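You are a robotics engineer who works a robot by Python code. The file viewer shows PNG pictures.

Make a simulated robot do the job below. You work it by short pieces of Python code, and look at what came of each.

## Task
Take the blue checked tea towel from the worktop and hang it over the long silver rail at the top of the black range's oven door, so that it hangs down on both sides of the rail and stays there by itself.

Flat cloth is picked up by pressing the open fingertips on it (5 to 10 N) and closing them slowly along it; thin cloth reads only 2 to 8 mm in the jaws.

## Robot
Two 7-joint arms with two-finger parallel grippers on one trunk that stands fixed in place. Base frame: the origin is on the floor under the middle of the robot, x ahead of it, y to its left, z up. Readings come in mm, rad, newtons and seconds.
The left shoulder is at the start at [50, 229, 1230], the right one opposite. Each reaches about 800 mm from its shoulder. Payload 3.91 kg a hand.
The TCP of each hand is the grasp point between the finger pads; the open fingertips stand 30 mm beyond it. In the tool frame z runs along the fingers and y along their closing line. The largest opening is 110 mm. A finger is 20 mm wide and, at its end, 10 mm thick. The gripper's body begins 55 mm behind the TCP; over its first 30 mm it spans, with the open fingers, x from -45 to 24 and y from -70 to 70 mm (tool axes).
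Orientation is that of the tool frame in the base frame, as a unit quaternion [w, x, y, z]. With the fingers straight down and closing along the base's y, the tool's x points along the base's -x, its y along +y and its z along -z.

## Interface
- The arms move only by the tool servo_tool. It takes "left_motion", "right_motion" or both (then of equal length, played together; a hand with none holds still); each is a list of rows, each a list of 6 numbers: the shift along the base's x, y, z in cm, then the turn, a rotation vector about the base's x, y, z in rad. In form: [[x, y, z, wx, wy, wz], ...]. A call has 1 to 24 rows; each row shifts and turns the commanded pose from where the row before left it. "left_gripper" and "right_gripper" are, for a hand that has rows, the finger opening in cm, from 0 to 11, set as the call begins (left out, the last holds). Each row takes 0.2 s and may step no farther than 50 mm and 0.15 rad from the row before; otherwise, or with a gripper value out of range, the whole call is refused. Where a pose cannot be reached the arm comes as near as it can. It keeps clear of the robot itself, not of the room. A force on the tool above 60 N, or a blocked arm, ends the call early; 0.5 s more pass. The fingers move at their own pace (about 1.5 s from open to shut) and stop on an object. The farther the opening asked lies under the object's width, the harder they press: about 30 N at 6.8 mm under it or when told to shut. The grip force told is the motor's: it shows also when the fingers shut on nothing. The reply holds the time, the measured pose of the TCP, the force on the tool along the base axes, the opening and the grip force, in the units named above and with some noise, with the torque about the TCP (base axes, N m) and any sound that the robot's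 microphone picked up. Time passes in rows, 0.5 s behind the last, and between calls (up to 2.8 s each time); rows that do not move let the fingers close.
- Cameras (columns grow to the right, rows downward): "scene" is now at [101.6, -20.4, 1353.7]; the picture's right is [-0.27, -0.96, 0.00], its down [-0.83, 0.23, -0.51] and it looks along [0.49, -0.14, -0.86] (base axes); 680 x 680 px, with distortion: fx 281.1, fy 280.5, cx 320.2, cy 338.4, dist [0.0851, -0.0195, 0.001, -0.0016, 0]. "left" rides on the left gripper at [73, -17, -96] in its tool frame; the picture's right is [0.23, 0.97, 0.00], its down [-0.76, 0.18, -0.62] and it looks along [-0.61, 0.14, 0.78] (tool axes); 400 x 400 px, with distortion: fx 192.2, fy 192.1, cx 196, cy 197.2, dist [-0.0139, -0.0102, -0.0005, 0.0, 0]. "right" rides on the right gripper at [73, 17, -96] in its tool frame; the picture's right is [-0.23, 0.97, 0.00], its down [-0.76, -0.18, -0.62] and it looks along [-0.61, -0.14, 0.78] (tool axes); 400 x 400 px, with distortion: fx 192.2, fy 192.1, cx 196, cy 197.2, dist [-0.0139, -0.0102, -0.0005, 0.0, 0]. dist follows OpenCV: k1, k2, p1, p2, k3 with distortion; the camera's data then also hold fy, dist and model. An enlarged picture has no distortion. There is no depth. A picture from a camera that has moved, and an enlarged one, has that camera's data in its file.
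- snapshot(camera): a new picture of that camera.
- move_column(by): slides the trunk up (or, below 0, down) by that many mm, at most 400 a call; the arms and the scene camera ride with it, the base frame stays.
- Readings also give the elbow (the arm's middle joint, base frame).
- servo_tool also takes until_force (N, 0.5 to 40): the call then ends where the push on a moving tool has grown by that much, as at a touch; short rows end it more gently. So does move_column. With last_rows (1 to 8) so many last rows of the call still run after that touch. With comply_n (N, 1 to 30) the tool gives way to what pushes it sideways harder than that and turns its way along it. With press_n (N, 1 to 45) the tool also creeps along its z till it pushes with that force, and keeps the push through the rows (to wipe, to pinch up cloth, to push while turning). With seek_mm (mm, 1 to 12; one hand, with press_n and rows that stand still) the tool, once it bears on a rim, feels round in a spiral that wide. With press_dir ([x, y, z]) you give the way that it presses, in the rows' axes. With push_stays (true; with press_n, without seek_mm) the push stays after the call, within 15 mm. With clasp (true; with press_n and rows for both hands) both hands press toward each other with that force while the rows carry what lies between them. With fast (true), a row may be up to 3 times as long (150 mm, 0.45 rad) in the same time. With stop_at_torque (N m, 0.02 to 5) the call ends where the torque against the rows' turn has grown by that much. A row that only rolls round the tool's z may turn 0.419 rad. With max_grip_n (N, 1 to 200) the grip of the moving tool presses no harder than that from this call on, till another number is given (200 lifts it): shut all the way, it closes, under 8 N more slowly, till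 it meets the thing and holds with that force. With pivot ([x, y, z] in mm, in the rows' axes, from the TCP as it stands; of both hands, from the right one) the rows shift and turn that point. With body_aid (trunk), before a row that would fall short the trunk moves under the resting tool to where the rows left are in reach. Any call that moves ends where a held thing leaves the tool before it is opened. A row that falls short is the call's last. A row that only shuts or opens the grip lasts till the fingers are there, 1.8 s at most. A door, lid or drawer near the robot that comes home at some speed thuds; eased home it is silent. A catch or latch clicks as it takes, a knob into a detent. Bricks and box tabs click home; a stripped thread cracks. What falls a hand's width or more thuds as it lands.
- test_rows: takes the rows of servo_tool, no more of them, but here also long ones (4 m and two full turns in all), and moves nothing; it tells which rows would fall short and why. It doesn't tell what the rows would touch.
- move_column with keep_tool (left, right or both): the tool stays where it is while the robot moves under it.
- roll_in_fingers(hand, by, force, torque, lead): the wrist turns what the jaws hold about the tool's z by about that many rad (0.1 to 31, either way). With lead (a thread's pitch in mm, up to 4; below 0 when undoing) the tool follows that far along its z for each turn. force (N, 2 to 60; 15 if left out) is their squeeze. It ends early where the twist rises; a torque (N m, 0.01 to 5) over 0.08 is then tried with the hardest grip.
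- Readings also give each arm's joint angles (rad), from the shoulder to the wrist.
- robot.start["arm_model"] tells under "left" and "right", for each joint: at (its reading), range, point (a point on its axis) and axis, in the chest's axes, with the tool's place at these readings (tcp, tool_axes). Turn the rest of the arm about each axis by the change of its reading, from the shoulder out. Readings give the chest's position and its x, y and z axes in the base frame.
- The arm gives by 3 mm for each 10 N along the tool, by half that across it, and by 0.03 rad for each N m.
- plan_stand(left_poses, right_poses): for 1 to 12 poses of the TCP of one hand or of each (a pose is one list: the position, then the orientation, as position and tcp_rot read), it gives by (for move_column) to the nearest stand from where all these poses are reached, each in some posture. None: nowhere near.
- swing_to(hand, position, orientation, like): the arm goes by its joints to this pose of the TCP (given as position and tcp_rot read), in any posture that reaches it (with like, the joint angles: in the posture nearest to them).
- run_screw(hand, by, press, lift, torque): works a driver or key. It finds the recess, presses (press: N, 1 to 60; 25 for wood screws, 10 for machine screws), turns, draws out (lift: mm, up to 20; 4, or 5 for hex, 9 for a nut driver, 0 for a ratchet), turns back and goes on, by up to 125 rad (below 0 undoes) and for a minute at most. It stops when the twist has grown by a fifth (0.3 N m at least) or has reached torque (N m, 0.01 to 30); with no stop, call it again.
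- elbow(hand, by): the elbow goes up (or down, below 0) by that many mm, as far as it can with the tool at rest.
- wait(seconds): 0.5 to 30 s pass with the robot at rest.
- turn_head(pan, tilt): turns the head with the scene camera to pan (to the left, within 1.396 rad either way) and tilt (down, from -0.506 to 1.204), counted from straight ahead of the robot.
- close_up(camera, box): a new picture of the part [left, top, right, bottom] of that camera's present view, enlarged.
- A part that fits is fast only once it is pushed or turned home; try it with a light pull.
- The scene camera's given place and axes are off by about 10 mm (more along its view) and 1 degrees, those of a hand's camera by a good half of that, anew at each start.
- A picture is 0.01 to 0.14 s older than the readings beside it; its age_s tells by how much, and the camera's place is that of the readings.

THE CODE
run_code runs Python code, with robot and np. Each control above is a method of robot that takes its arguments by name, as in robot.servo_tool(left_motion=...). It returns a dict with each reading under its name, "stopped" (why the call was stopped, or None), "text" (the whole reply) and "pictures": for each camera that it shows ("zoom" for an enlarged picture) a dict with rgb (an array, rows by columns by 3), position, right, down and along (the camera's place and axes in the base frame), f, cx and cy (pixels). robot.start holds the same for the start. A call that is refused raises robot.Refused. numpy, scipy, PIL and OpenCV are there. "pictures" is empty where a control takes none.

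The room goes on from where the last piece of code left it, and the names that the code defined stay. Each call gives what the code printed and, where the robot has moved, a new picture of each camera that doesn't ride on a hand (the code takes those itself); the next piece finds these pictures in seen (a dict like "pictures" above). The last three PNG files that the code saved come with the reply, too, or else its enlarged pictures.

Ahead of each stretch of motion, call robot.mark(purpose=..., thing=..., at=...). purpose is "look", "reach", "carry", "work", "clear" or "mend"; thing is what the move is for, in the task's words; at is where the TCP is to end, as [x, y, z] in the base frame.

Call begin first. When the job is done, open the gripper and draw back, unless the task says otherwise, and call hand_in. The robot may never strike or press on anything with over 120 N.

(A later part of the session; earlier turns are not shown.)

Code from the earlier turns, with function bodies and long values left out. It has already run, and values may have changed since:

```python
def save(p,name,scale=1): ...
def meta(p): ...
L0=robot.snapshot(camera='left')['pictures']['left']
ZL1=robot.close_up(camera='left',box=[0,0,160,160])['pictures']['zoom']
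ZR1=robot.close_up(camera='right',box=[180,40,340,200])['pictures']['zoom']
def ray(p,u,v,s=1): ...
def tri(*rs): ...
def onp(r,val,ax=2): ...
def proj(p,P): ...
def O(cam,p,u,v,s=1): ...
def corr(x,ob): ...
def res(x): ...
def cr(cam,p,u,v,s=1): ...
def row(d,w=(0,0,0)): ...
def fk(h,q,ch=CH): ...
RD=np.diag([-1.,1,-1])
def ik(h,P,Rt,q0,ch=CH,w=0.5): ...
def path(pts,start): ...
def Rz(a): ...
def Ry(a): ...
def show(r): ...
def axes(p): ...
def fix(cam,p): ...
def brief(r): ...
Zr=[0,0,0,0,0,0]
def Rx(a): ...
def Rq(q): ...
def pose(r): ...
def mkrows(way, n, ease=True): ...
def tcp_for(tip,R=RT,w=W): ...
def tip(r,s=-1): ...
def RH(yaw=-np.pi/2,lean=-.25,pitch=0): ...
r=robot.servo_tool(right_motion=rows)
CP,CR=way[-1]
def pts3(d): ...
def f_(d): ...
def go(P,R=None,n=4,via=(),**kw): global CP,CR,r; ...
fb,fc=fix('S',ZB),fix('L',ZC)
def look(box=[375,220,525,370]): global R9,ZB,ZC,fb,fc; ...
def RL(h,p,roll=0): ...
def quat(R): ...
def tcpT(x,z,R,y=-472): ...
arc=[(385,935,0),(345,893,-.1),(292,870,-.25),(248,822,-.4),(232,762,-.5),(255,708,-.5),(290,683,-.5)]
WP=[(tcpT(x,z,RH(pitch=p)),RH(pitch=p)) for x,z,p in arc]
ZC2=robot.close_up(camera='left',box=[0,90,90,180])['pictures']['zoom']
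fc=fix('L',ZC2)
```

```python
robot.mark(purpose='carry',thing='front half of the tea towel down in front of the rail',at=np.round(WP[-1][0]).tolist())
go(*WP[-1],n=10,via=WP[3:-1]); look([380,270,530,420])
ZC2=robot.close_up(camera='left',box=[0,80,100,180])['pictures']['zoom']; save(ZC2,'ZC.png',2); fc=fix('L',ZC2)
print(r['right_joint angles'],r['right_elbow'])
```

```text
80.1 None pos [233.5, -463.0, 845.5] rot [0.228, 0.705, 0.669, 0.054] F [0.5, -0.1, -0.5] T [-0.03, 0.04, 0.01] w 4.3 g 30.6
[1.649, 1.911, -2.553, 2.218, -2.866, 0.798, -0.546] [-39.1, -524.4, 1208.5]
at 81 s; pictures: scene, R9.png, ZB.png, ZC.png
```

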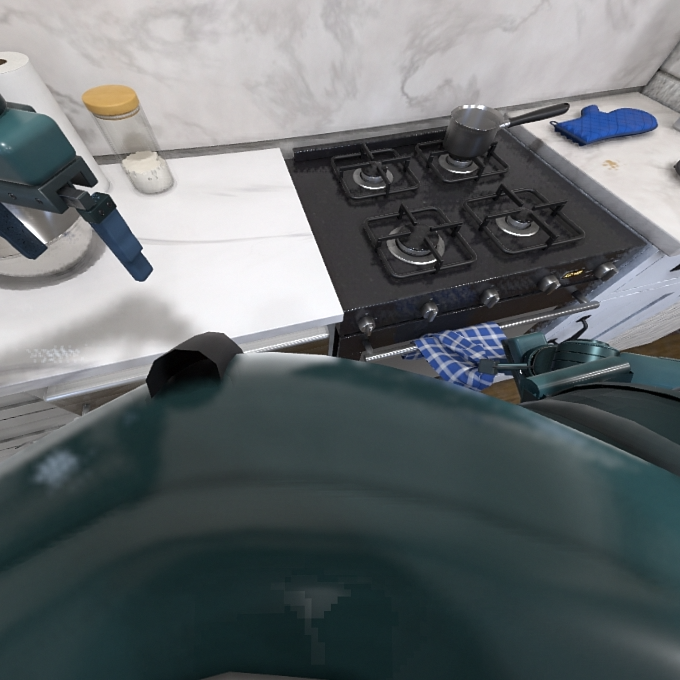

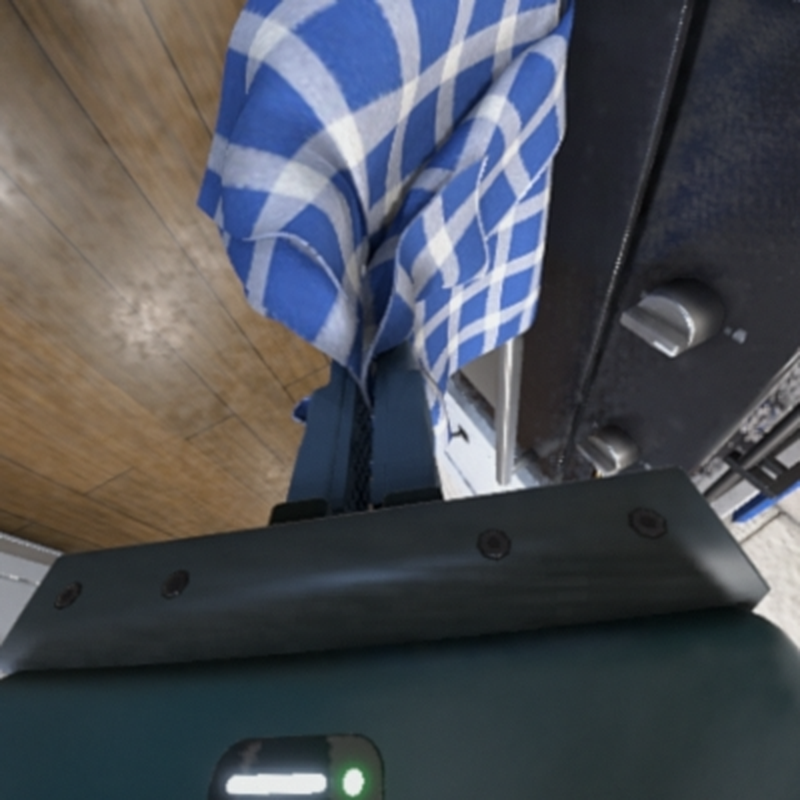

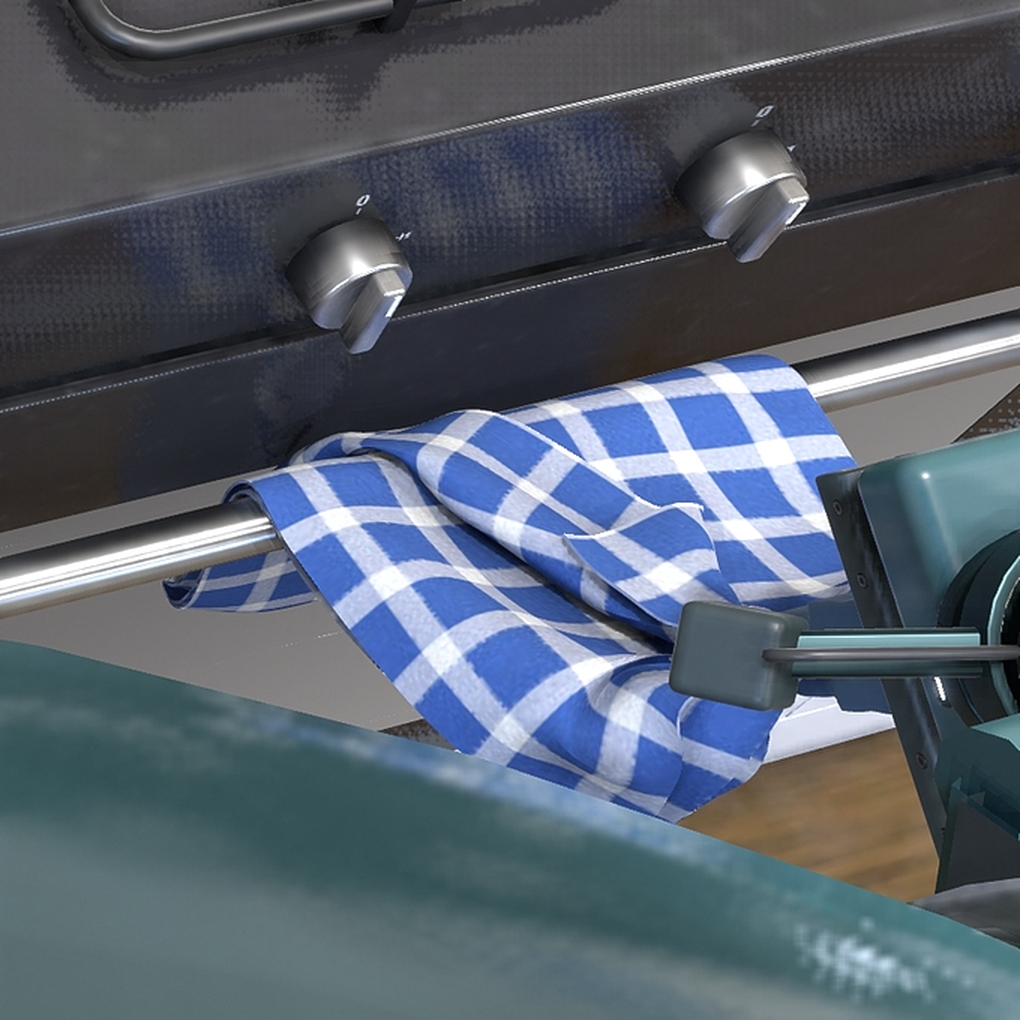

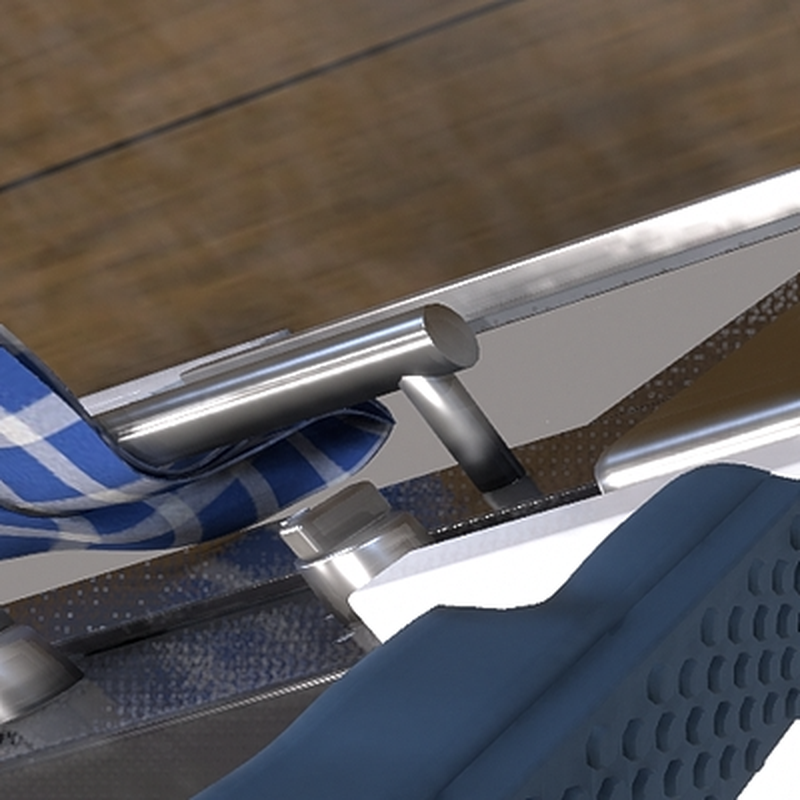

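```python
print(r['text'])
CP,CR=pose(r)
for ps in ([0,0,0],[-.1,-.05,0],[-.2,-.1,-.1],[-.25,-.25,-.25]):
    WP2=[(tcpT(x,z,RH(pitch=p)),RH(pitch=p)) for (x,z),p in zip([(238,772),(255,715),(280,688)],ps)]
    print(ps,robot.test_rows(right_motion=mkrows([(CP,CR)]+WP2,9))['text'])
qn=np.array(r['right_joint angles']); CH=np.array(r['chest position'])
q=qn
for P_,R_ in [(tcpT(x,z,RH(pitch=p)),RH(pitch=p)) for (x,z),p in zip([(238,772),(255,715),(280,688)],[-.1,-.05,0])]:
    q,e=ik('right',P_,R_,q,CH); print(np.round(q,2),round(e,1),np.round(fk('right',q,CH)[2][3]))
```

```text
t: 80.1
left_position: [379.6, 150.2, 1168.5]
left_tcp_rot: [-0.001, 0.248, 0.969, 0.001]
left_wrist_force: [-0.1, 0.0, 0.2]
left_torque: [-0.01, -0.01, -0.01]
left_gripper_width: 109.9
left_finger_force: 0.2
left_joint angles: [1.89, 0.757, -1.52, 2.005, -1.243, 1.717, -2.365]
left_elbow: [279.8, 425.2, 1308.6]
right_position: [233.5, -463.0, 845.5]
right_tcp_rot: [0.228, 0.705, 0.669, 0.054]
right_wrist_force: [0.5, -0.1, -0.5]
right_torque: [-0.03, 0.04, 0.01]
right_gripper_width: 4.3
right_finger_force: 30.6
right_joint angles: [1.649, 1.911, -2.553, 2.218, -2.866, 0.798, -0.546]
right_elbow: [-39.1, -524.4, 1208.5]
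right hand out of reach, approached as far as the arm can: row 4 (row 4: joint 3, 5 at its end (1 is at the shoulder); short by 20.0 mm and 0.035 rad)
right joints allow a turn about the tool's z of: [3.491, -2.443]
trunk travel left (down, up): [-453.0, 50.0]
chest position: [0.5, -0.6, 1232.4]
chest axes: [[1.0, 0.0, -0.0002], [0.0, 1.0, 0.0], [0.0002, 0.0, 1.0]]
head pan, tilt: [-0.276, 1.035]
[0, 0, 0] every row is in reach
[-0.1, -0.05, 0] every row is in reach
[-0.2, -0.1, -0.1] every row is in reach
[-0.25, -0.25, -0.25] every row is in reach
[ 1.55  1.55 -2.55  2.04 -2.51  0.86 -0.56] 0.0 [  68. -539. 1215.]
[ 1.35  1.26 -2.5   1.82 -2.46  0.72 -0.39] 0.0 [ 149. -522. 1193.]
[ 1.29  1.11 -2.49  1.64 -2.28  0.66 -0.46] 0.0 [ 190. -501. 1176.]
at 81 s; pictures: scene
```

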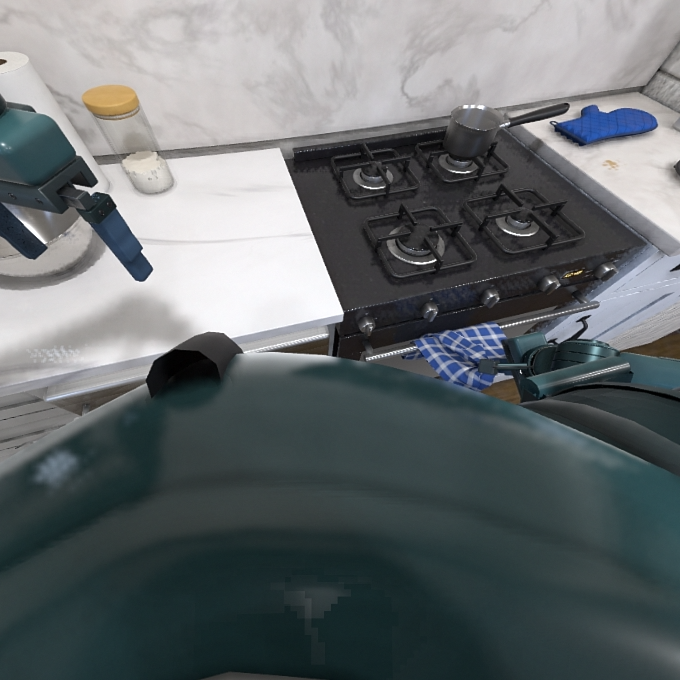

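```python
WP2=[(tcpT(x,z,RH(pitch=p)),RH(pitch=p)) for (x,z),p in zip([(238,772),(252,720),(274,697)],[-.25,-.2,-.2])]
print(robot.test_rows(right_motion=mkrows([(CP,CR)]+WP2,8))['text'])
robot.mark(purpose='carry',thing='front half of the tea towel down in front of the rail',at=np.round(WP2[-1][0]).tolist())
go(*WP2[-1],n=8,via=WP2[:-1]); print(CP); print([l for l in r['text'].splitlines() if 'reach' in l]); look([380,270,530,420])
ZC2=robot.close_up(camera='left',box=[0,60,120,180])['pictures']['zoom']; save(ZC2,'ZC.png',2); fc=fix('L',ZC2)
print(r['right_joint angles'],r['right_elbow'])
```

```text
every row is in reach
82.8 None pos [269.5, -466.3, 726.5] rot [0.159, 0.706, 0.69, -0.014] F [-0.7, 0.0, 0.0] T [0.01, -0.02, 0.0] w 4.3 g 30.3
[ 268.22520453 -464.57788122  725.48796044]
[]
[1.07, 1.274, -2.251, 1.752, -2.744, 0.665, -0.187] [137.6, -521.6, 1173.8]
at 83 s; pictures: scene, R9.png, ZB.png, ZC.png
```

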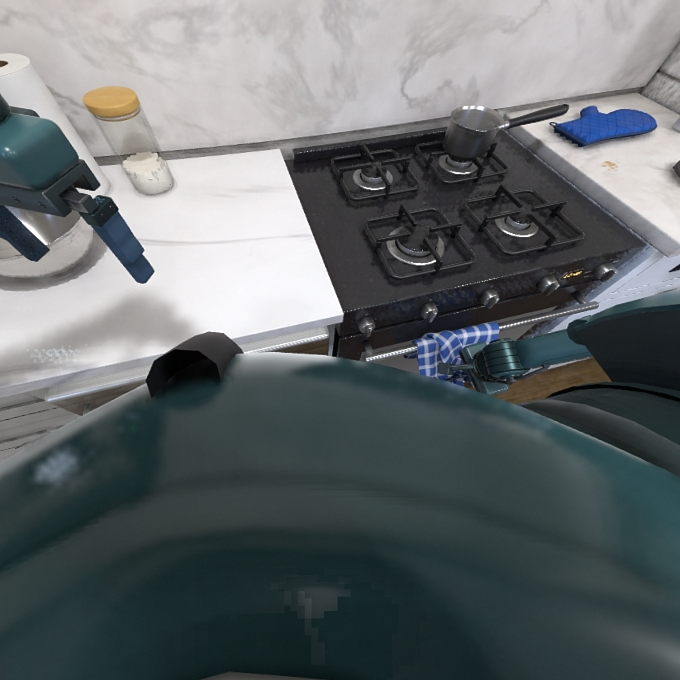

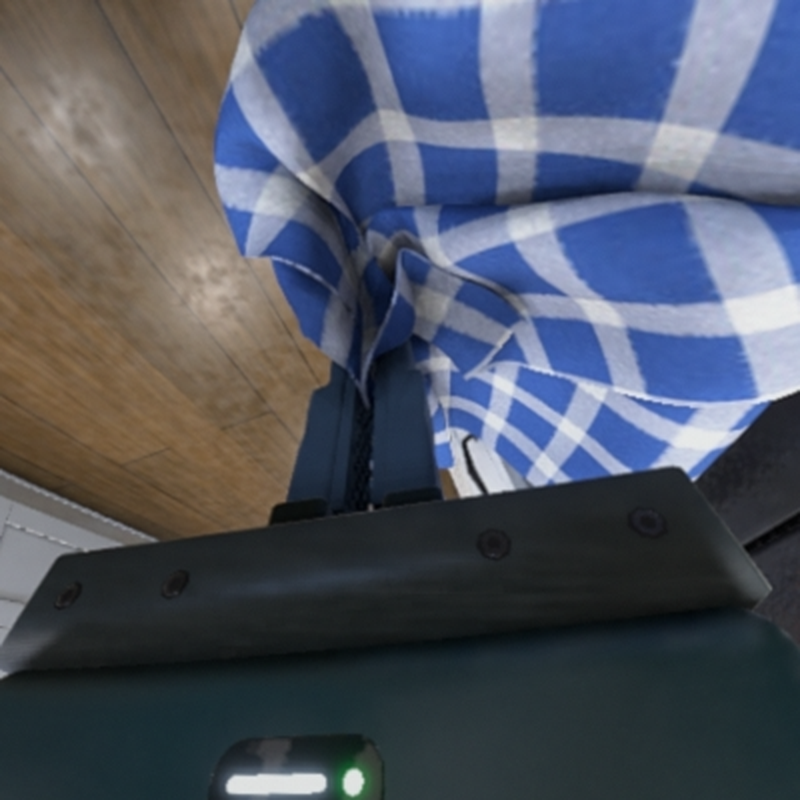

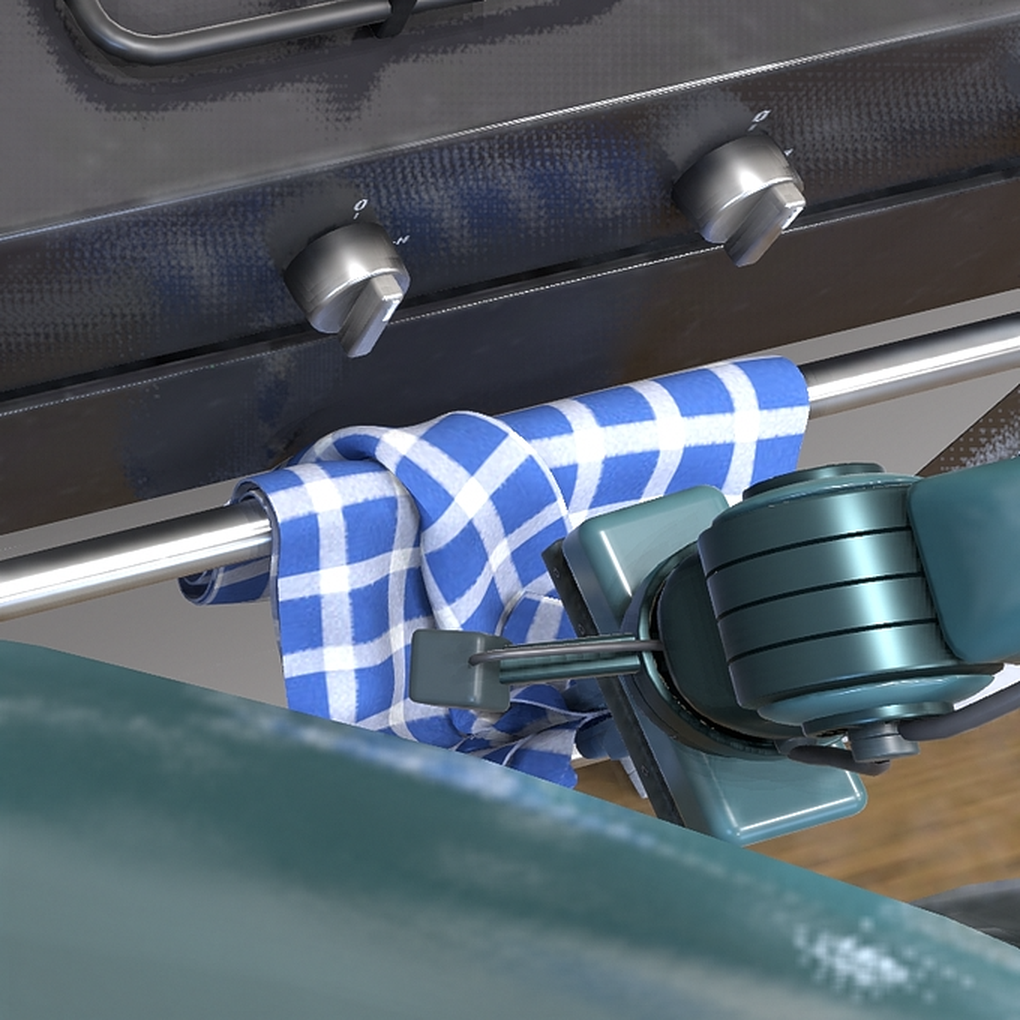

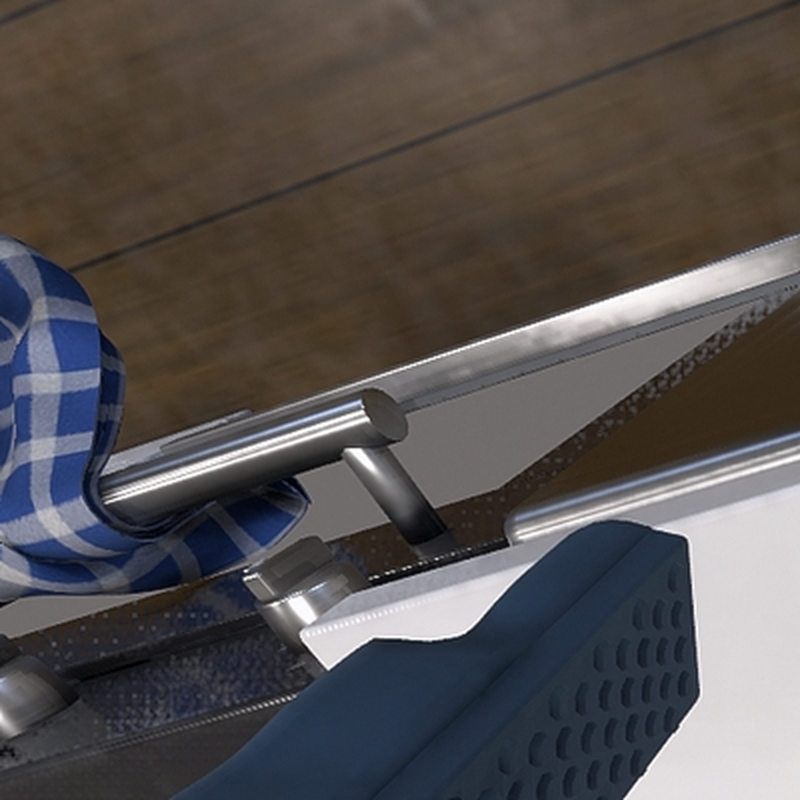

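```python
print('back corner',tri(ray(fb,180,582,1.5),ray(fc,309,503,2)))
robot.mark(purpose='clear',thing='let go of the tea towel',at=[225,-465,800])
r=robot.servo_tool(right_motion=[Zr]*4,right_gripper=5.0); brief(r); look([380,270,530,420])
ZC2=robot.close_up(camera='left',box=[0,60,120,180])['pictures']['zoom']; save(ZC2,'ZC.png',2); fc=fix('L',ZC2)
```

```text
back corner (array([ 397.5, -376.9,  636. ]), [6.1, 6.1])
84.7 None pos [269.6, -466.5, 726.0] rot [0.157, 0.709, 0.688, -0.015] F [-0.5, 0.6, -1.6] T [-0.01, -0.03, 0.03] w 49.6 g 0.2
at 85 s; pictures: scene, R9.png, ZB.png, ZC.png
```

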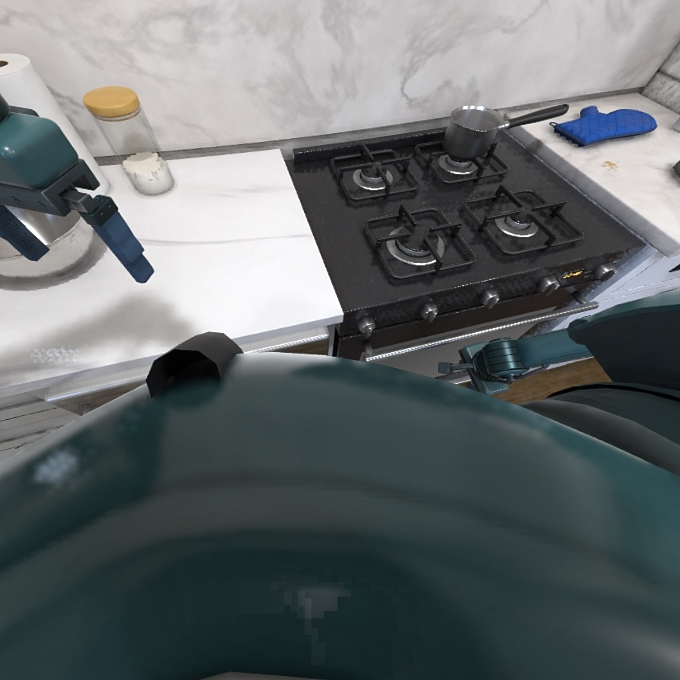

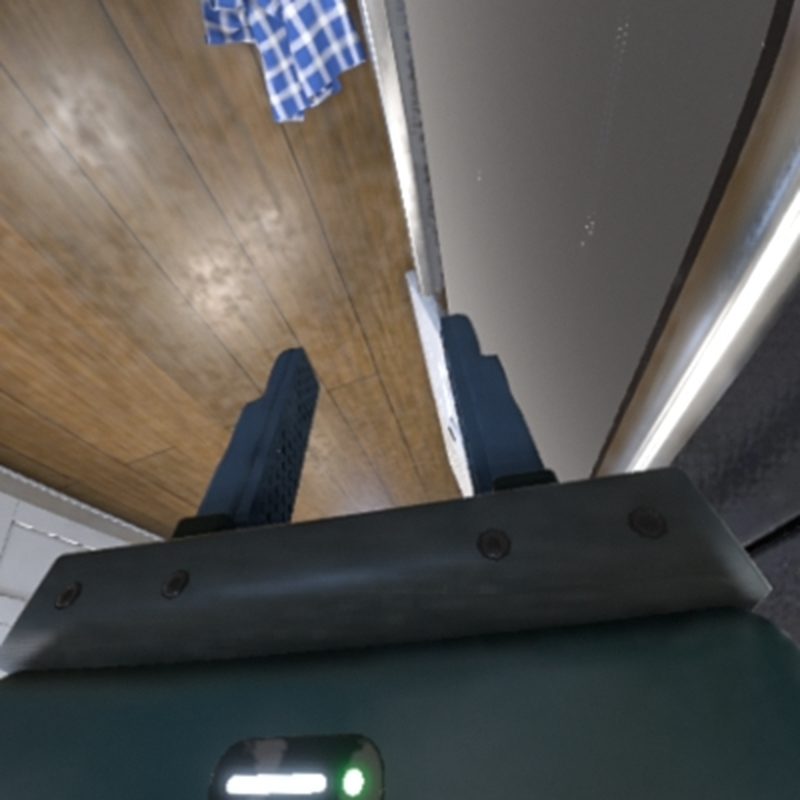

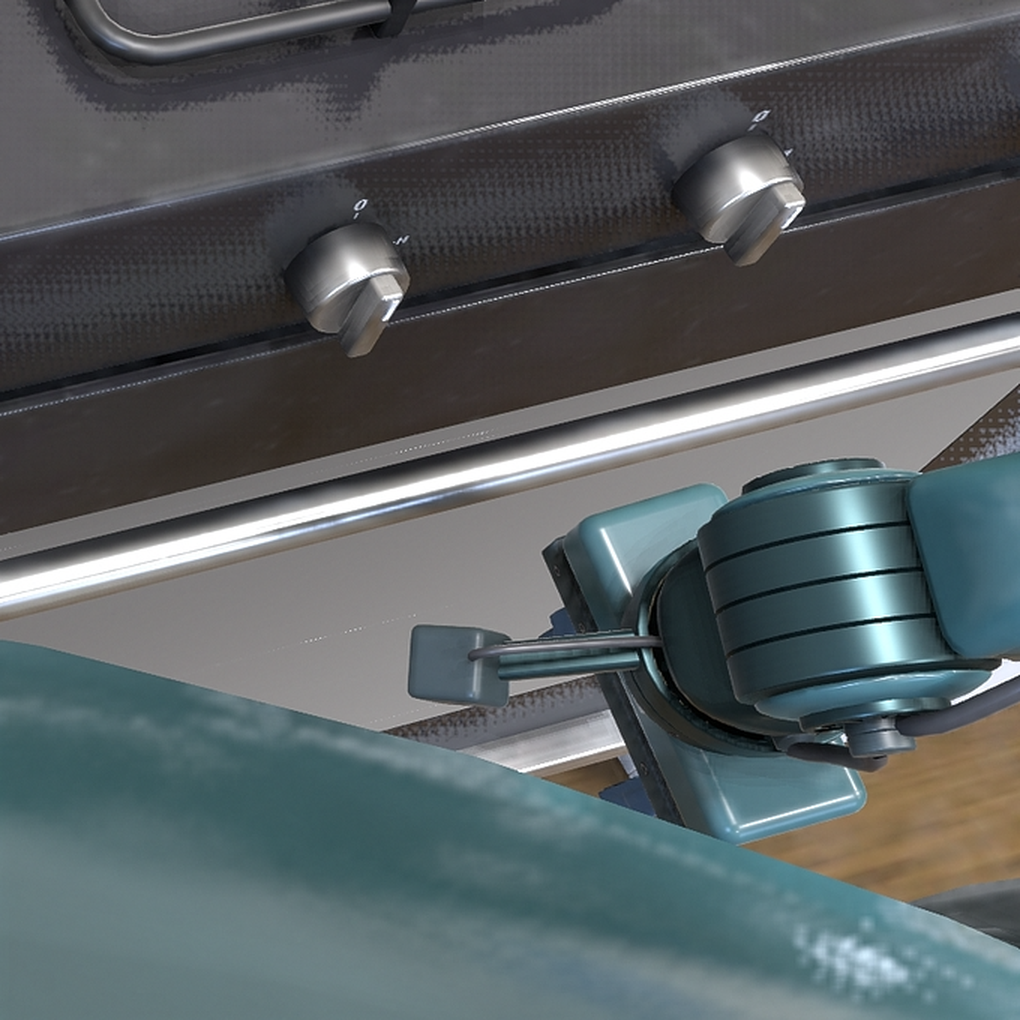

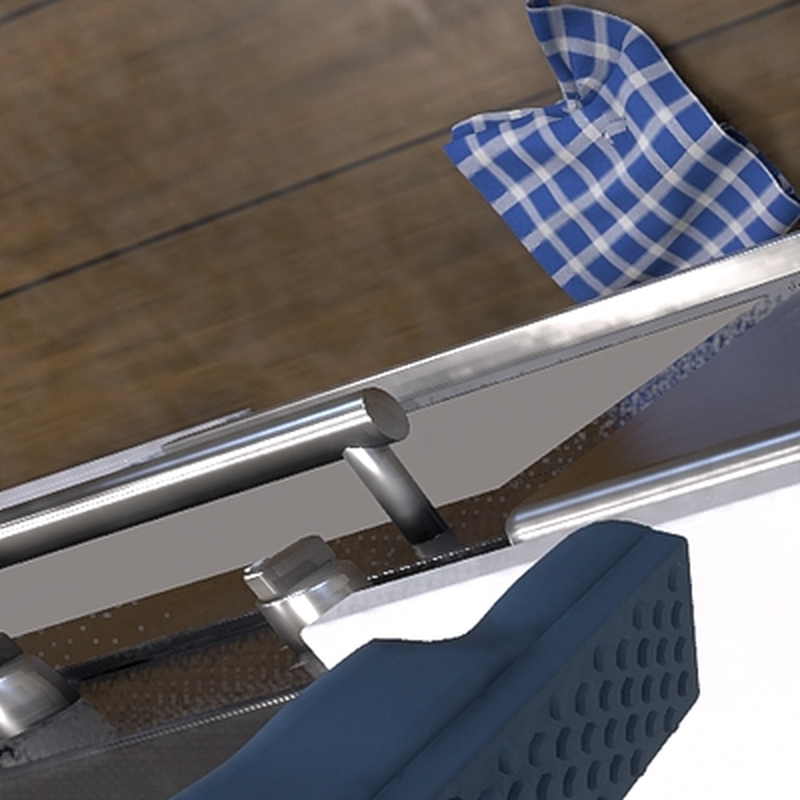

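```python
print([l for l in r['text'].splitlines() if 'sound' in l or 'thud' in l or 'hear' in l])
LF=robot.snapshot(camera='left')['pictures']['left']; save(LF,'LF.png',2.5)
ZL=robot.close_up(camera='left',box=[50,30,140,120])['pictures']['zoom']; save(ZL,'ZL.png',2.5)
ZR=robot.close_up(camera='right',box=[90,0,200,110])['pictures']['zoom']; save(ZR,'ZR.png',2.5)
for u,v in [(528,5),(445,150),(575,300),(799,205),(720,125),(575,100),(640,30)]: print((u,v),onp(ray(fc,u,v,2),12))
```

```text
[]
(528, 5) [ 185.1 -442.1   12. ]
(445, 150) [ 254.8 -582.1   12. ]
(575, 300) [ 392.9 -545.5   12. ]
(799, 205) [ 378.5 -295.2   12. ]
(720, 125) [ 304.  -331.8   12. ]
(575, 100) [ 253.5 -445.3   12. ]
(640, 30) [ 225.3 -360.5   12. ]
at 85 s; pictures: LF.png, ZL.png, ZR.png
```

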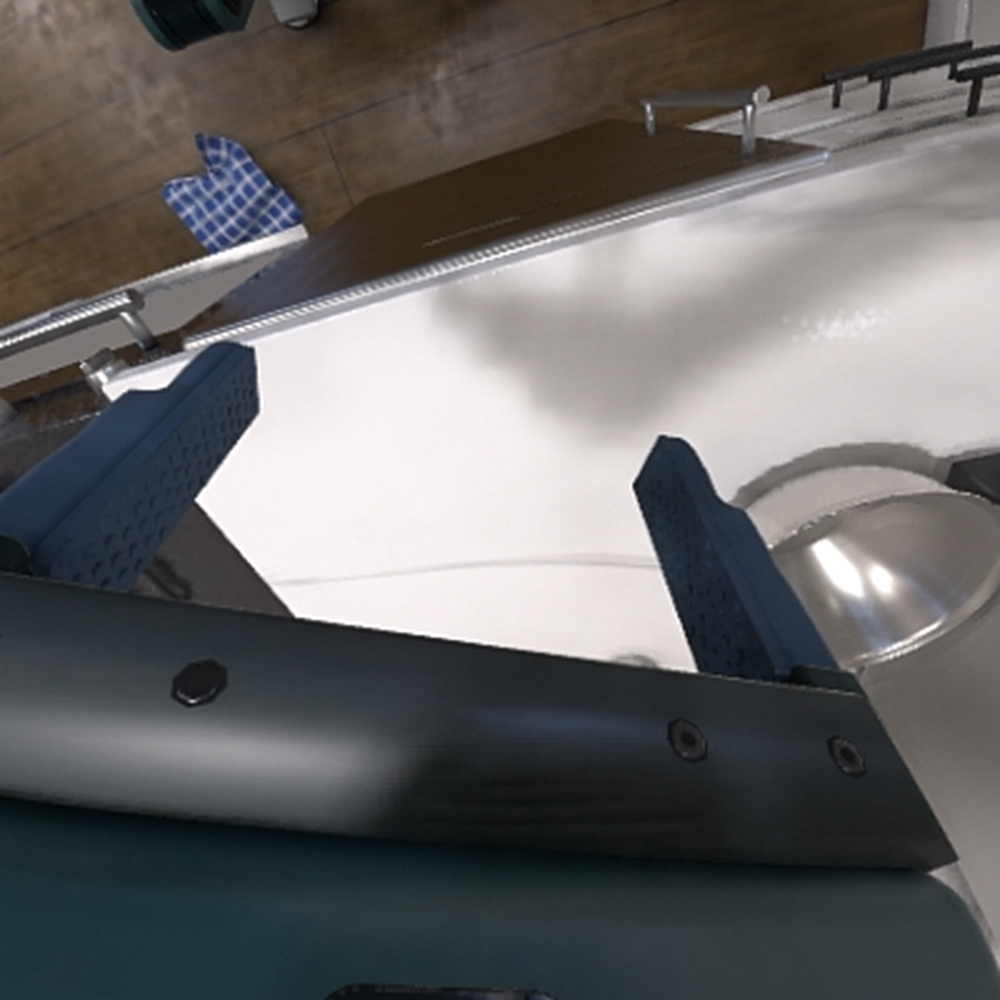

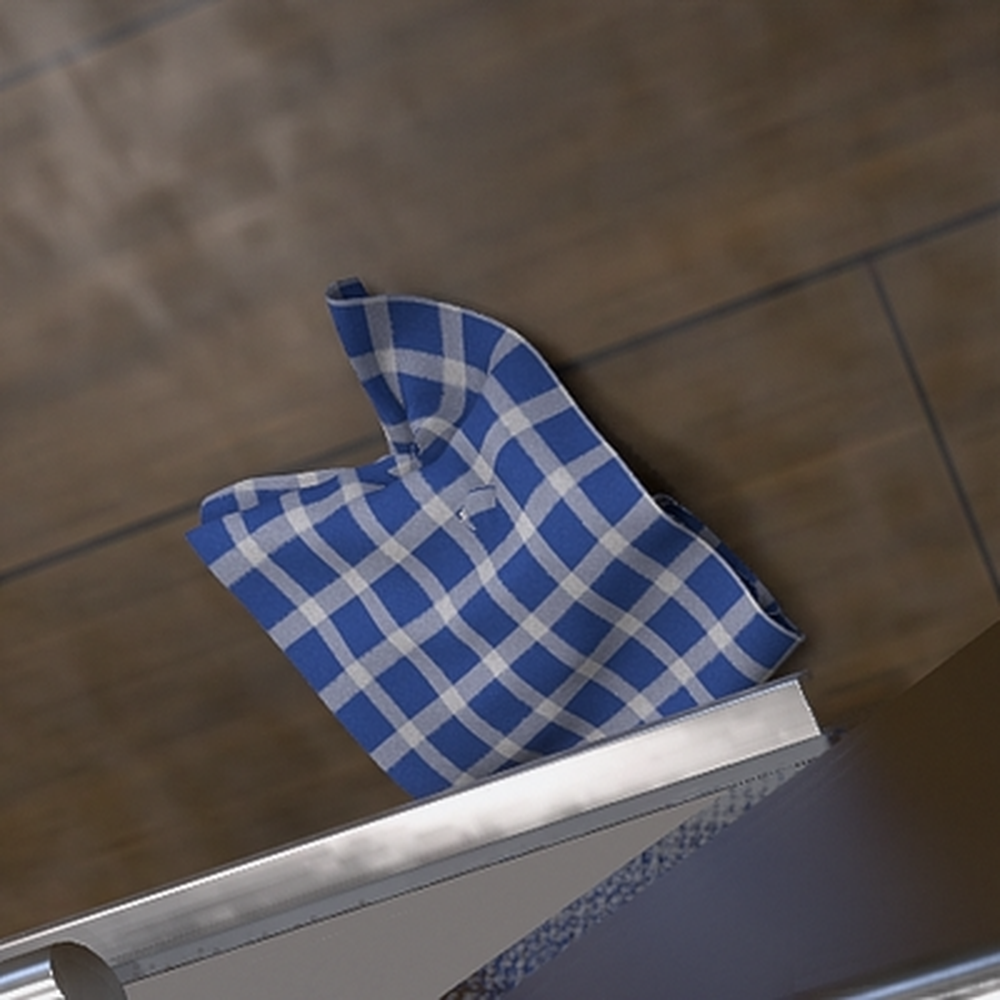

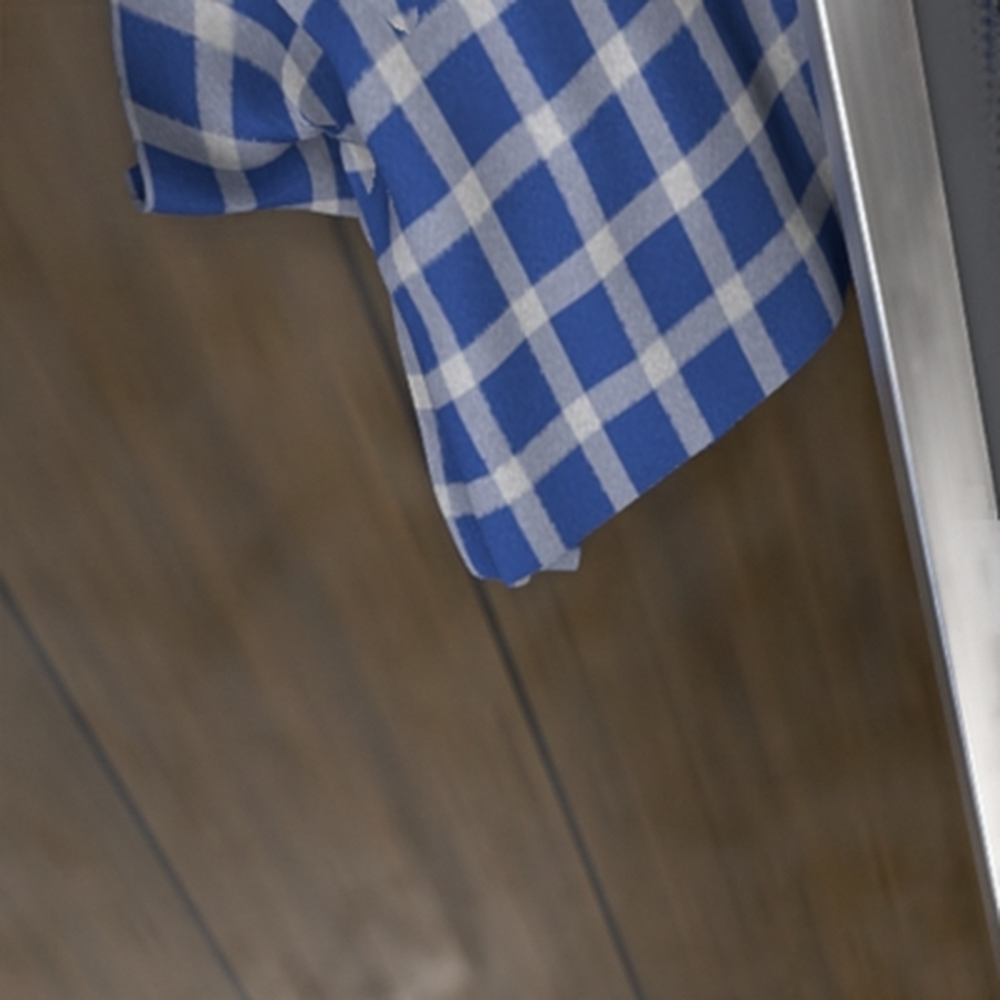

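```python
fl,fr,fL=fix('L',ZL),fix('R',ZR),fix('L',LF)
for n,a,b in [('nearcorner',(328,298),(147,210)),('chkA',(383,360),(222,150)),('chkB',(454,372),(215,25)),('kink',(413,450),(335,128)),('kinkchk',(408,468),(357,160)),('farcorner',(188,535),(510,583)),('chk',(250,548),(512,482)),('chk',(313,613),(583,418)),('chk',(398,550),(528,312)),('chk',(352,582),(528,312)),('chk',(398,550),(473,198)),('chk',(440,515),(400,78)),('patch',(468,515),(403,20))]:
    print(n,tri(ray(fl,*a,2.5),ray(fr,*b,2.5)))
for n,(u,v) in dict(foot1=(175,50),foot2=(248,25),foot3=(133,5),caster=(298,28)).items(): print(n,[onp(ray(fL,u,v,2.5),z).tolist() for z in (0,100,250)])
print('drawer handle',tri(ray(fl,803,678,2.5),cr('L',ZL1,775,283,2),cr('R',ZR1,220,197,2)))
print('dishwasher handle',tri(ray(fL,645,103,2.5),cr('L',L0,622,166,2)),tri(ray(fL,765,95,2.5),cr('L',L0,752,212,2)))
q=np.array([0,0,0,.04,0,0,0.]); p,R,pts=fk('right',q,np.zeros(3)); print('straight',np.round(pts),p)
for j4 in (.04,.15,.3): q[3]=j4; pts=fk('right',q,np.zeros(3))[2]; print(j4,np.linalg.norm(pts[5]-pts[1]))
for P_ in ([255,-445,50],[240,-380,45],[225,-360,40],[200,-330,35]):
    d=np.array(P_)-[50,-229,779]; d=d/np.linalg.norm(d); x=np.cross([0,1,0],d); x/=np.linalg.norm(x); R=np.array([x,np.cross(d,x),d]).T
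    print(P_,robot.plan_stand(right_poses=[[*P_,*quat(R)]])['text'],robot.plan_stand(right_poses=[[*P_,0,0,1,0]])['text'])
```

```text
nearcorner (array([ 192.2, -427.5,   44.6]), [2.6, 2.6])
chkA (array([ 220.5, -421.5,   36.1]), [3.4, 3.4])
chkB (array([ 233.1, -396.6,   22.5]), [3.3, 3.3])
kink (array([ 257.3, -424.7,   47.4]), [3.4, 3.4])
kinkchk (array([ 261.6, -433.5,   44.1]), [2.0, 2.0])
farcorner (array([ 258.8, -546.4,   69.7]), [3.1, 3.1])
chk (array([ 272.1, -518.7,   71.6]), [3.2, 3.2])
chk (array([ 304.2, -510.2,   65.1]), [2.3, 2.3])
chk (array([ 294.9, -489. ,   -7.7]), [7.2, 7.2])
chk (array([ 297.6, -478.3,   71.2]), [2.1, 2.1])
chk (array([ 292.1, -448.5,   67.7]), [2.6, 2.6])
chk (array([ 283.8, -418.4,   67.7]), [1.6, 1.6])
patch (array([ 289. , -407.5,   62.4]), [3.2, 3.2])
foot1 [[45.0, -402.0, 0.0], [66.6, -355.9, 100.0], [99.1, -286.8, 250.0]]
foot2 [[55.6, -242.3, 0.0], [76.4, -208.9, 100.0], [107.6, -158.9, 250.0]]
foot3 [[-42.0, -440.3, 0.0], [-13.4, -391.2, 100.0], [29.5, -317.5, 250.0]]
caster [[88.2, -151.6, 0.0], [106.4, -125.5, 100.0], [133.7, -86.3, 250.0]]
drawer handle (array([ 387.8, -234. ,  184.2]), [1.2, 1.8, 0.8])
dishwasher handle (array([356.4, 361.8, 479.6]), [2.0, 2.0]) (array([356.4, 380. , 779.4]), [3.7, 3.7])
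straight [[  50. -165.    0.]
 [  50. -229.    0.]
 [  50. -229.  -93.]
 [  70. -229. -310.]
 [  54. -229. -407.]
 [  62. -229. -611.]
 [  64. -229. -666.]] [  69.57140356 -228.98096127 -800.4734952 ]
0.04 610.7424166172391
0.15 611.345641460614
0.3 609.1900134918682
[255, -445, 50] by: None by: None
[240, -380, 45] by: None by: None
[225, -360, 40] by: None by: None
[200, -330, 35] by: None by: None
at 85 s; pictures: scene
```

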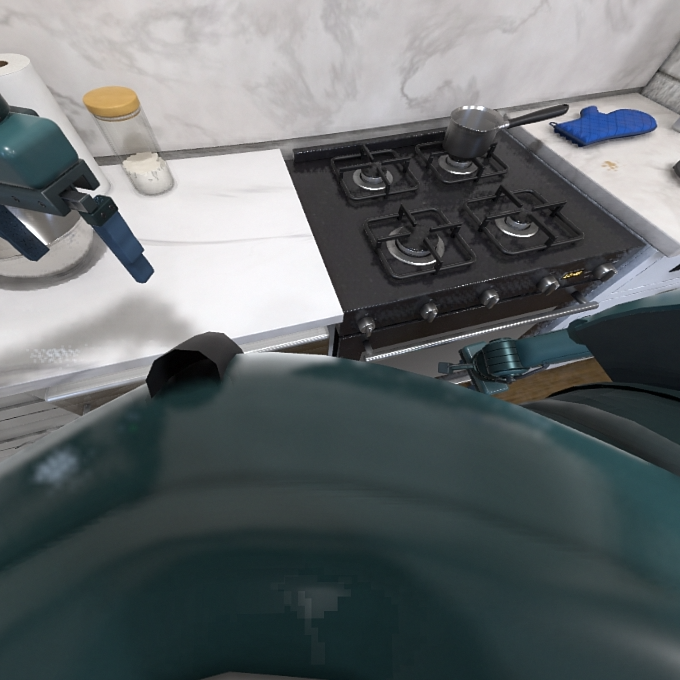

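```python
def Rdir(d,xref=(0,1,0)):
    d=np.array(d,float); d/=np.linalg.norm(d); x=np.array(xref,float); x-=d*(x@d); x/=np.linalg.norm(x); return np.array([x,np.cross(d,x),d]).T
SH=np.array([50,-229,779.])
for xy in ([255,-430],[200,-420],[200,-330]):
    out=[]
    for z in (50,70,90,110,130,160,200):
        P_=np.array([*xy,z],float); R=Rdir(P_-SH)
        out.append((z,round(np.linalg.norm(P_-SH)),robot.plan_stand(right_poses=[[*P_,*quat(R)]])['text']))
    print(xy,out)
```

```text
[255, -430] [(50, 783, 'by: None'), (70, 765, 'by: None'), (90, 746, 'by: None'), (110, 728, 'by: None'), (130, 710, 'by: -400.0'), (160, 682, 'by: -400.0'), (200, 646, 'by: -400.0')]
[200, -420] [(50, 768, 'by: None'), (70, 749, 'by: None'), (90, 731, 'by: None'), (110, 712, 'by: -400.0'), (130, 693, 'by: -400.0'), (160, 665, 'by: -400.0'), (200, 628, 'by: -400.0')]
[200, -330] [(50, 751, 'by: None'), (70, 732, 'by: None'), (90, 712, 'by: None'), (110, 693, 'by: None'), (130, 674, 'by: None'), (160, 645, 'by: None'), (200, 607, 'by: None')]
at 85 s; pictures: scene
```

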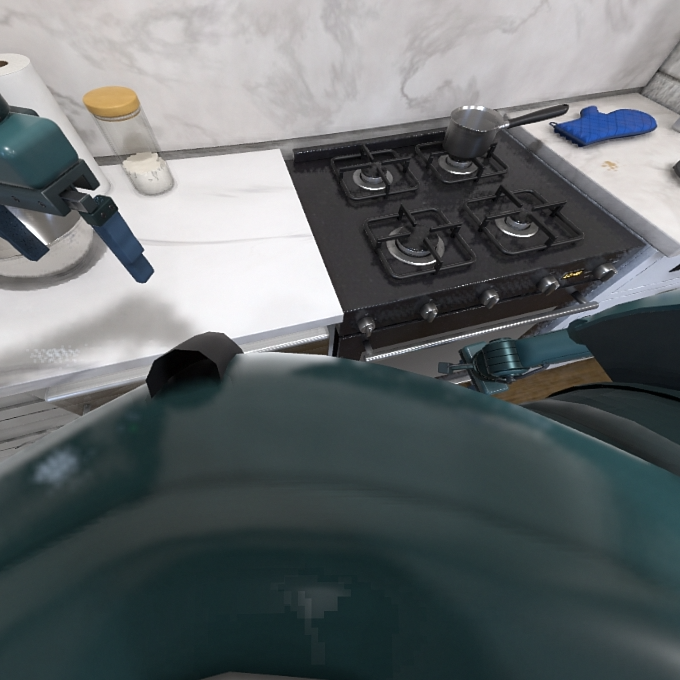

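```python
LPn=np.array(r['left_position']); LRn=Rq(r['left_tcp_rot']); CP,CR=pose(r)
for T in ([275,130,1010],[280,180,1000],[290,120,980]):
    wl=[(LPn,LRn),(np.array(T,float),Rz(-1.05)@RD)]
    q,e=ik('left',wl[1][0],wl[1][1],np.array(r['left_joint angles']),CH)
    print(T,robot.test_rows(left_motion=mkrows(wl,8))['text'],np.round(q,2),np.round(fk('left',q,CH)[2][3]))
for xy in ([220,-380],[240,-360],[280,-330],[300,-300],[280,-380],[180,-420],[150,-450]):
    P_=np.array([*xy,135.]); print(xy,[robot.plan_stand(right_poses=[[*P_,*quat(Rdir(P_-SH,x))]])['text'] for x in ((0,1,0),(1,0,0),(-1,0,0),(0,-1,0))])
```

```text
[275, 130, 1010] every row is in reach [ 1.6   0.76 -1.74  2.44 -1.67  1.46 -2.51] [ 288.  428. 1235.]
[280, 180, 1000] every row is in reach [ 1.59  0.98 -1.78  2.47 -1.72  1.44 -2.69] [ 239.  475. 1232.]
[290, 120, 980] every row is in reach [ 1.54  0.71 -1.8   2.36 -1.76  1.42 -2.53] [ 298.  416. 1220.]
[220, -380] ['by: -400.0', 'by: -400.0', 'by: -400.0', 'by: -400.0']
[240, -360] ['by: -400.0', 'by: -400.0', 'by: -400.0', 'by: -400.0']
[280, -330] ['by: -400.0', 'by: -400.0', 'by: -400.0', 'by: -400.0']
[300, -300] ['by: -400.0', 'by: -400.0', 'by: -400.0', 'by: -400.0']
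[280, -380] ['by: -400.0', 'by: -400.0', 'by: -400.0', 'by: -400.0']
[180, -420] ['by: -400.0', 'by: -400.0', 'by: -400.0', 'by: -400.0']
[150, -450] ['by: -400.0', 'by: -400.0', 'by: -400.0', 'by: -400.0']
at 85 s; pictures: scene
```

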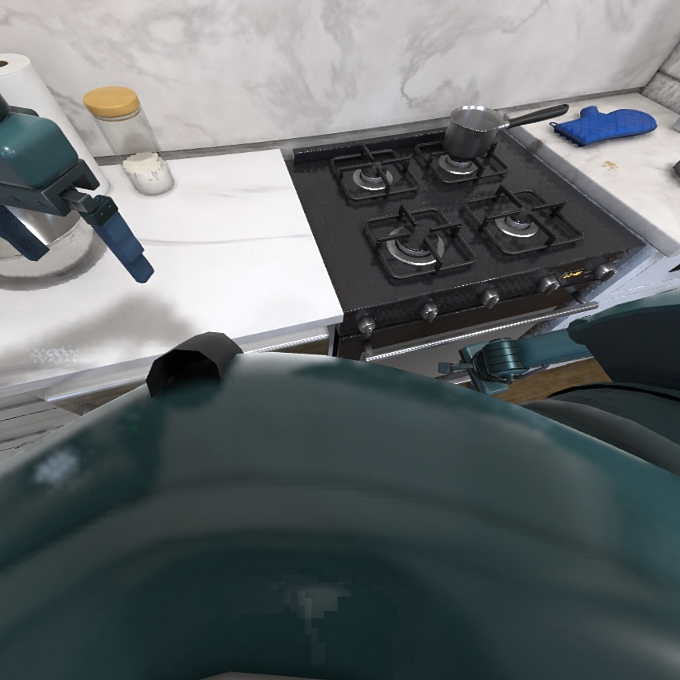

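```python
wl=[(LPn,LRn),(np.array([300,200,1060.]),Rx(-.1)@Rz(-.8)@RD),(np.array([272,185,930.]),Rx(-.3)@Rz(-1.0)@RD)]
wr_=[(CP,CR),(np.array([238,-410,735.]),RH(lean=-.15,pitch=-.1))]
q,e=ik('left',wl[-1][0],wl[-1][1],np.array(r['left_joint angles']),CH); print(np.round(q,2),e,np.round(fk('left',q,CH)[2][[3,5]]))
t=robot.test_rows(left_motion=mkrows(wl,9),right_motion=mkrows(wr_,9)); print(t['text'])
if t['text'].startswith('every'):
    robot.mark(purpose='mend',thing='reach down to the tea towel that slid off the rail to the floor',at=[238,-410,285])
    r=robot.servo_tool(left_motion=mkrows(wl,9),right_motion=mkrows(wr_,9),left_gripper=1.0,right_gripper=7.0); brief(r)
    print(r['left_position'],r['left_elbow'],r['right_elbow'],r['left_joint angles'])
    LF=robot.snapshot(camera='left')['pictures']['left']; save(LF,'LF.png',2.5)
    R9=robot.snapshot(camera='right')['pictures']['right']; save(R9,'R9.png',2.5)
```

```text
[ 1.38  1.21 -1.91  2.42 -1.92  1.01 -2.89] 0.002274684275524567 [[ 175.  511. 1202.]
 [ 272.  241. 1112.]]
every row is in reach
87.7 None pos [237.5, -409.3, 733.2] rot [0.09, 0.706, 0.703, -0.021] F [0.0, 0.5, 0.8] T [0.0, -0.01, -0.01] w 69.6 g 0.0
[272.1, 185.4, 930.4] [166.8, 512.4, 1196.6] [127.5, -524.4, 1168.8] [1.3, 1.21, -1.827, 2.417, -1.929, 1.031, -2.904]
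at 88 s; pictures: scene, LF.png, R9.png
```

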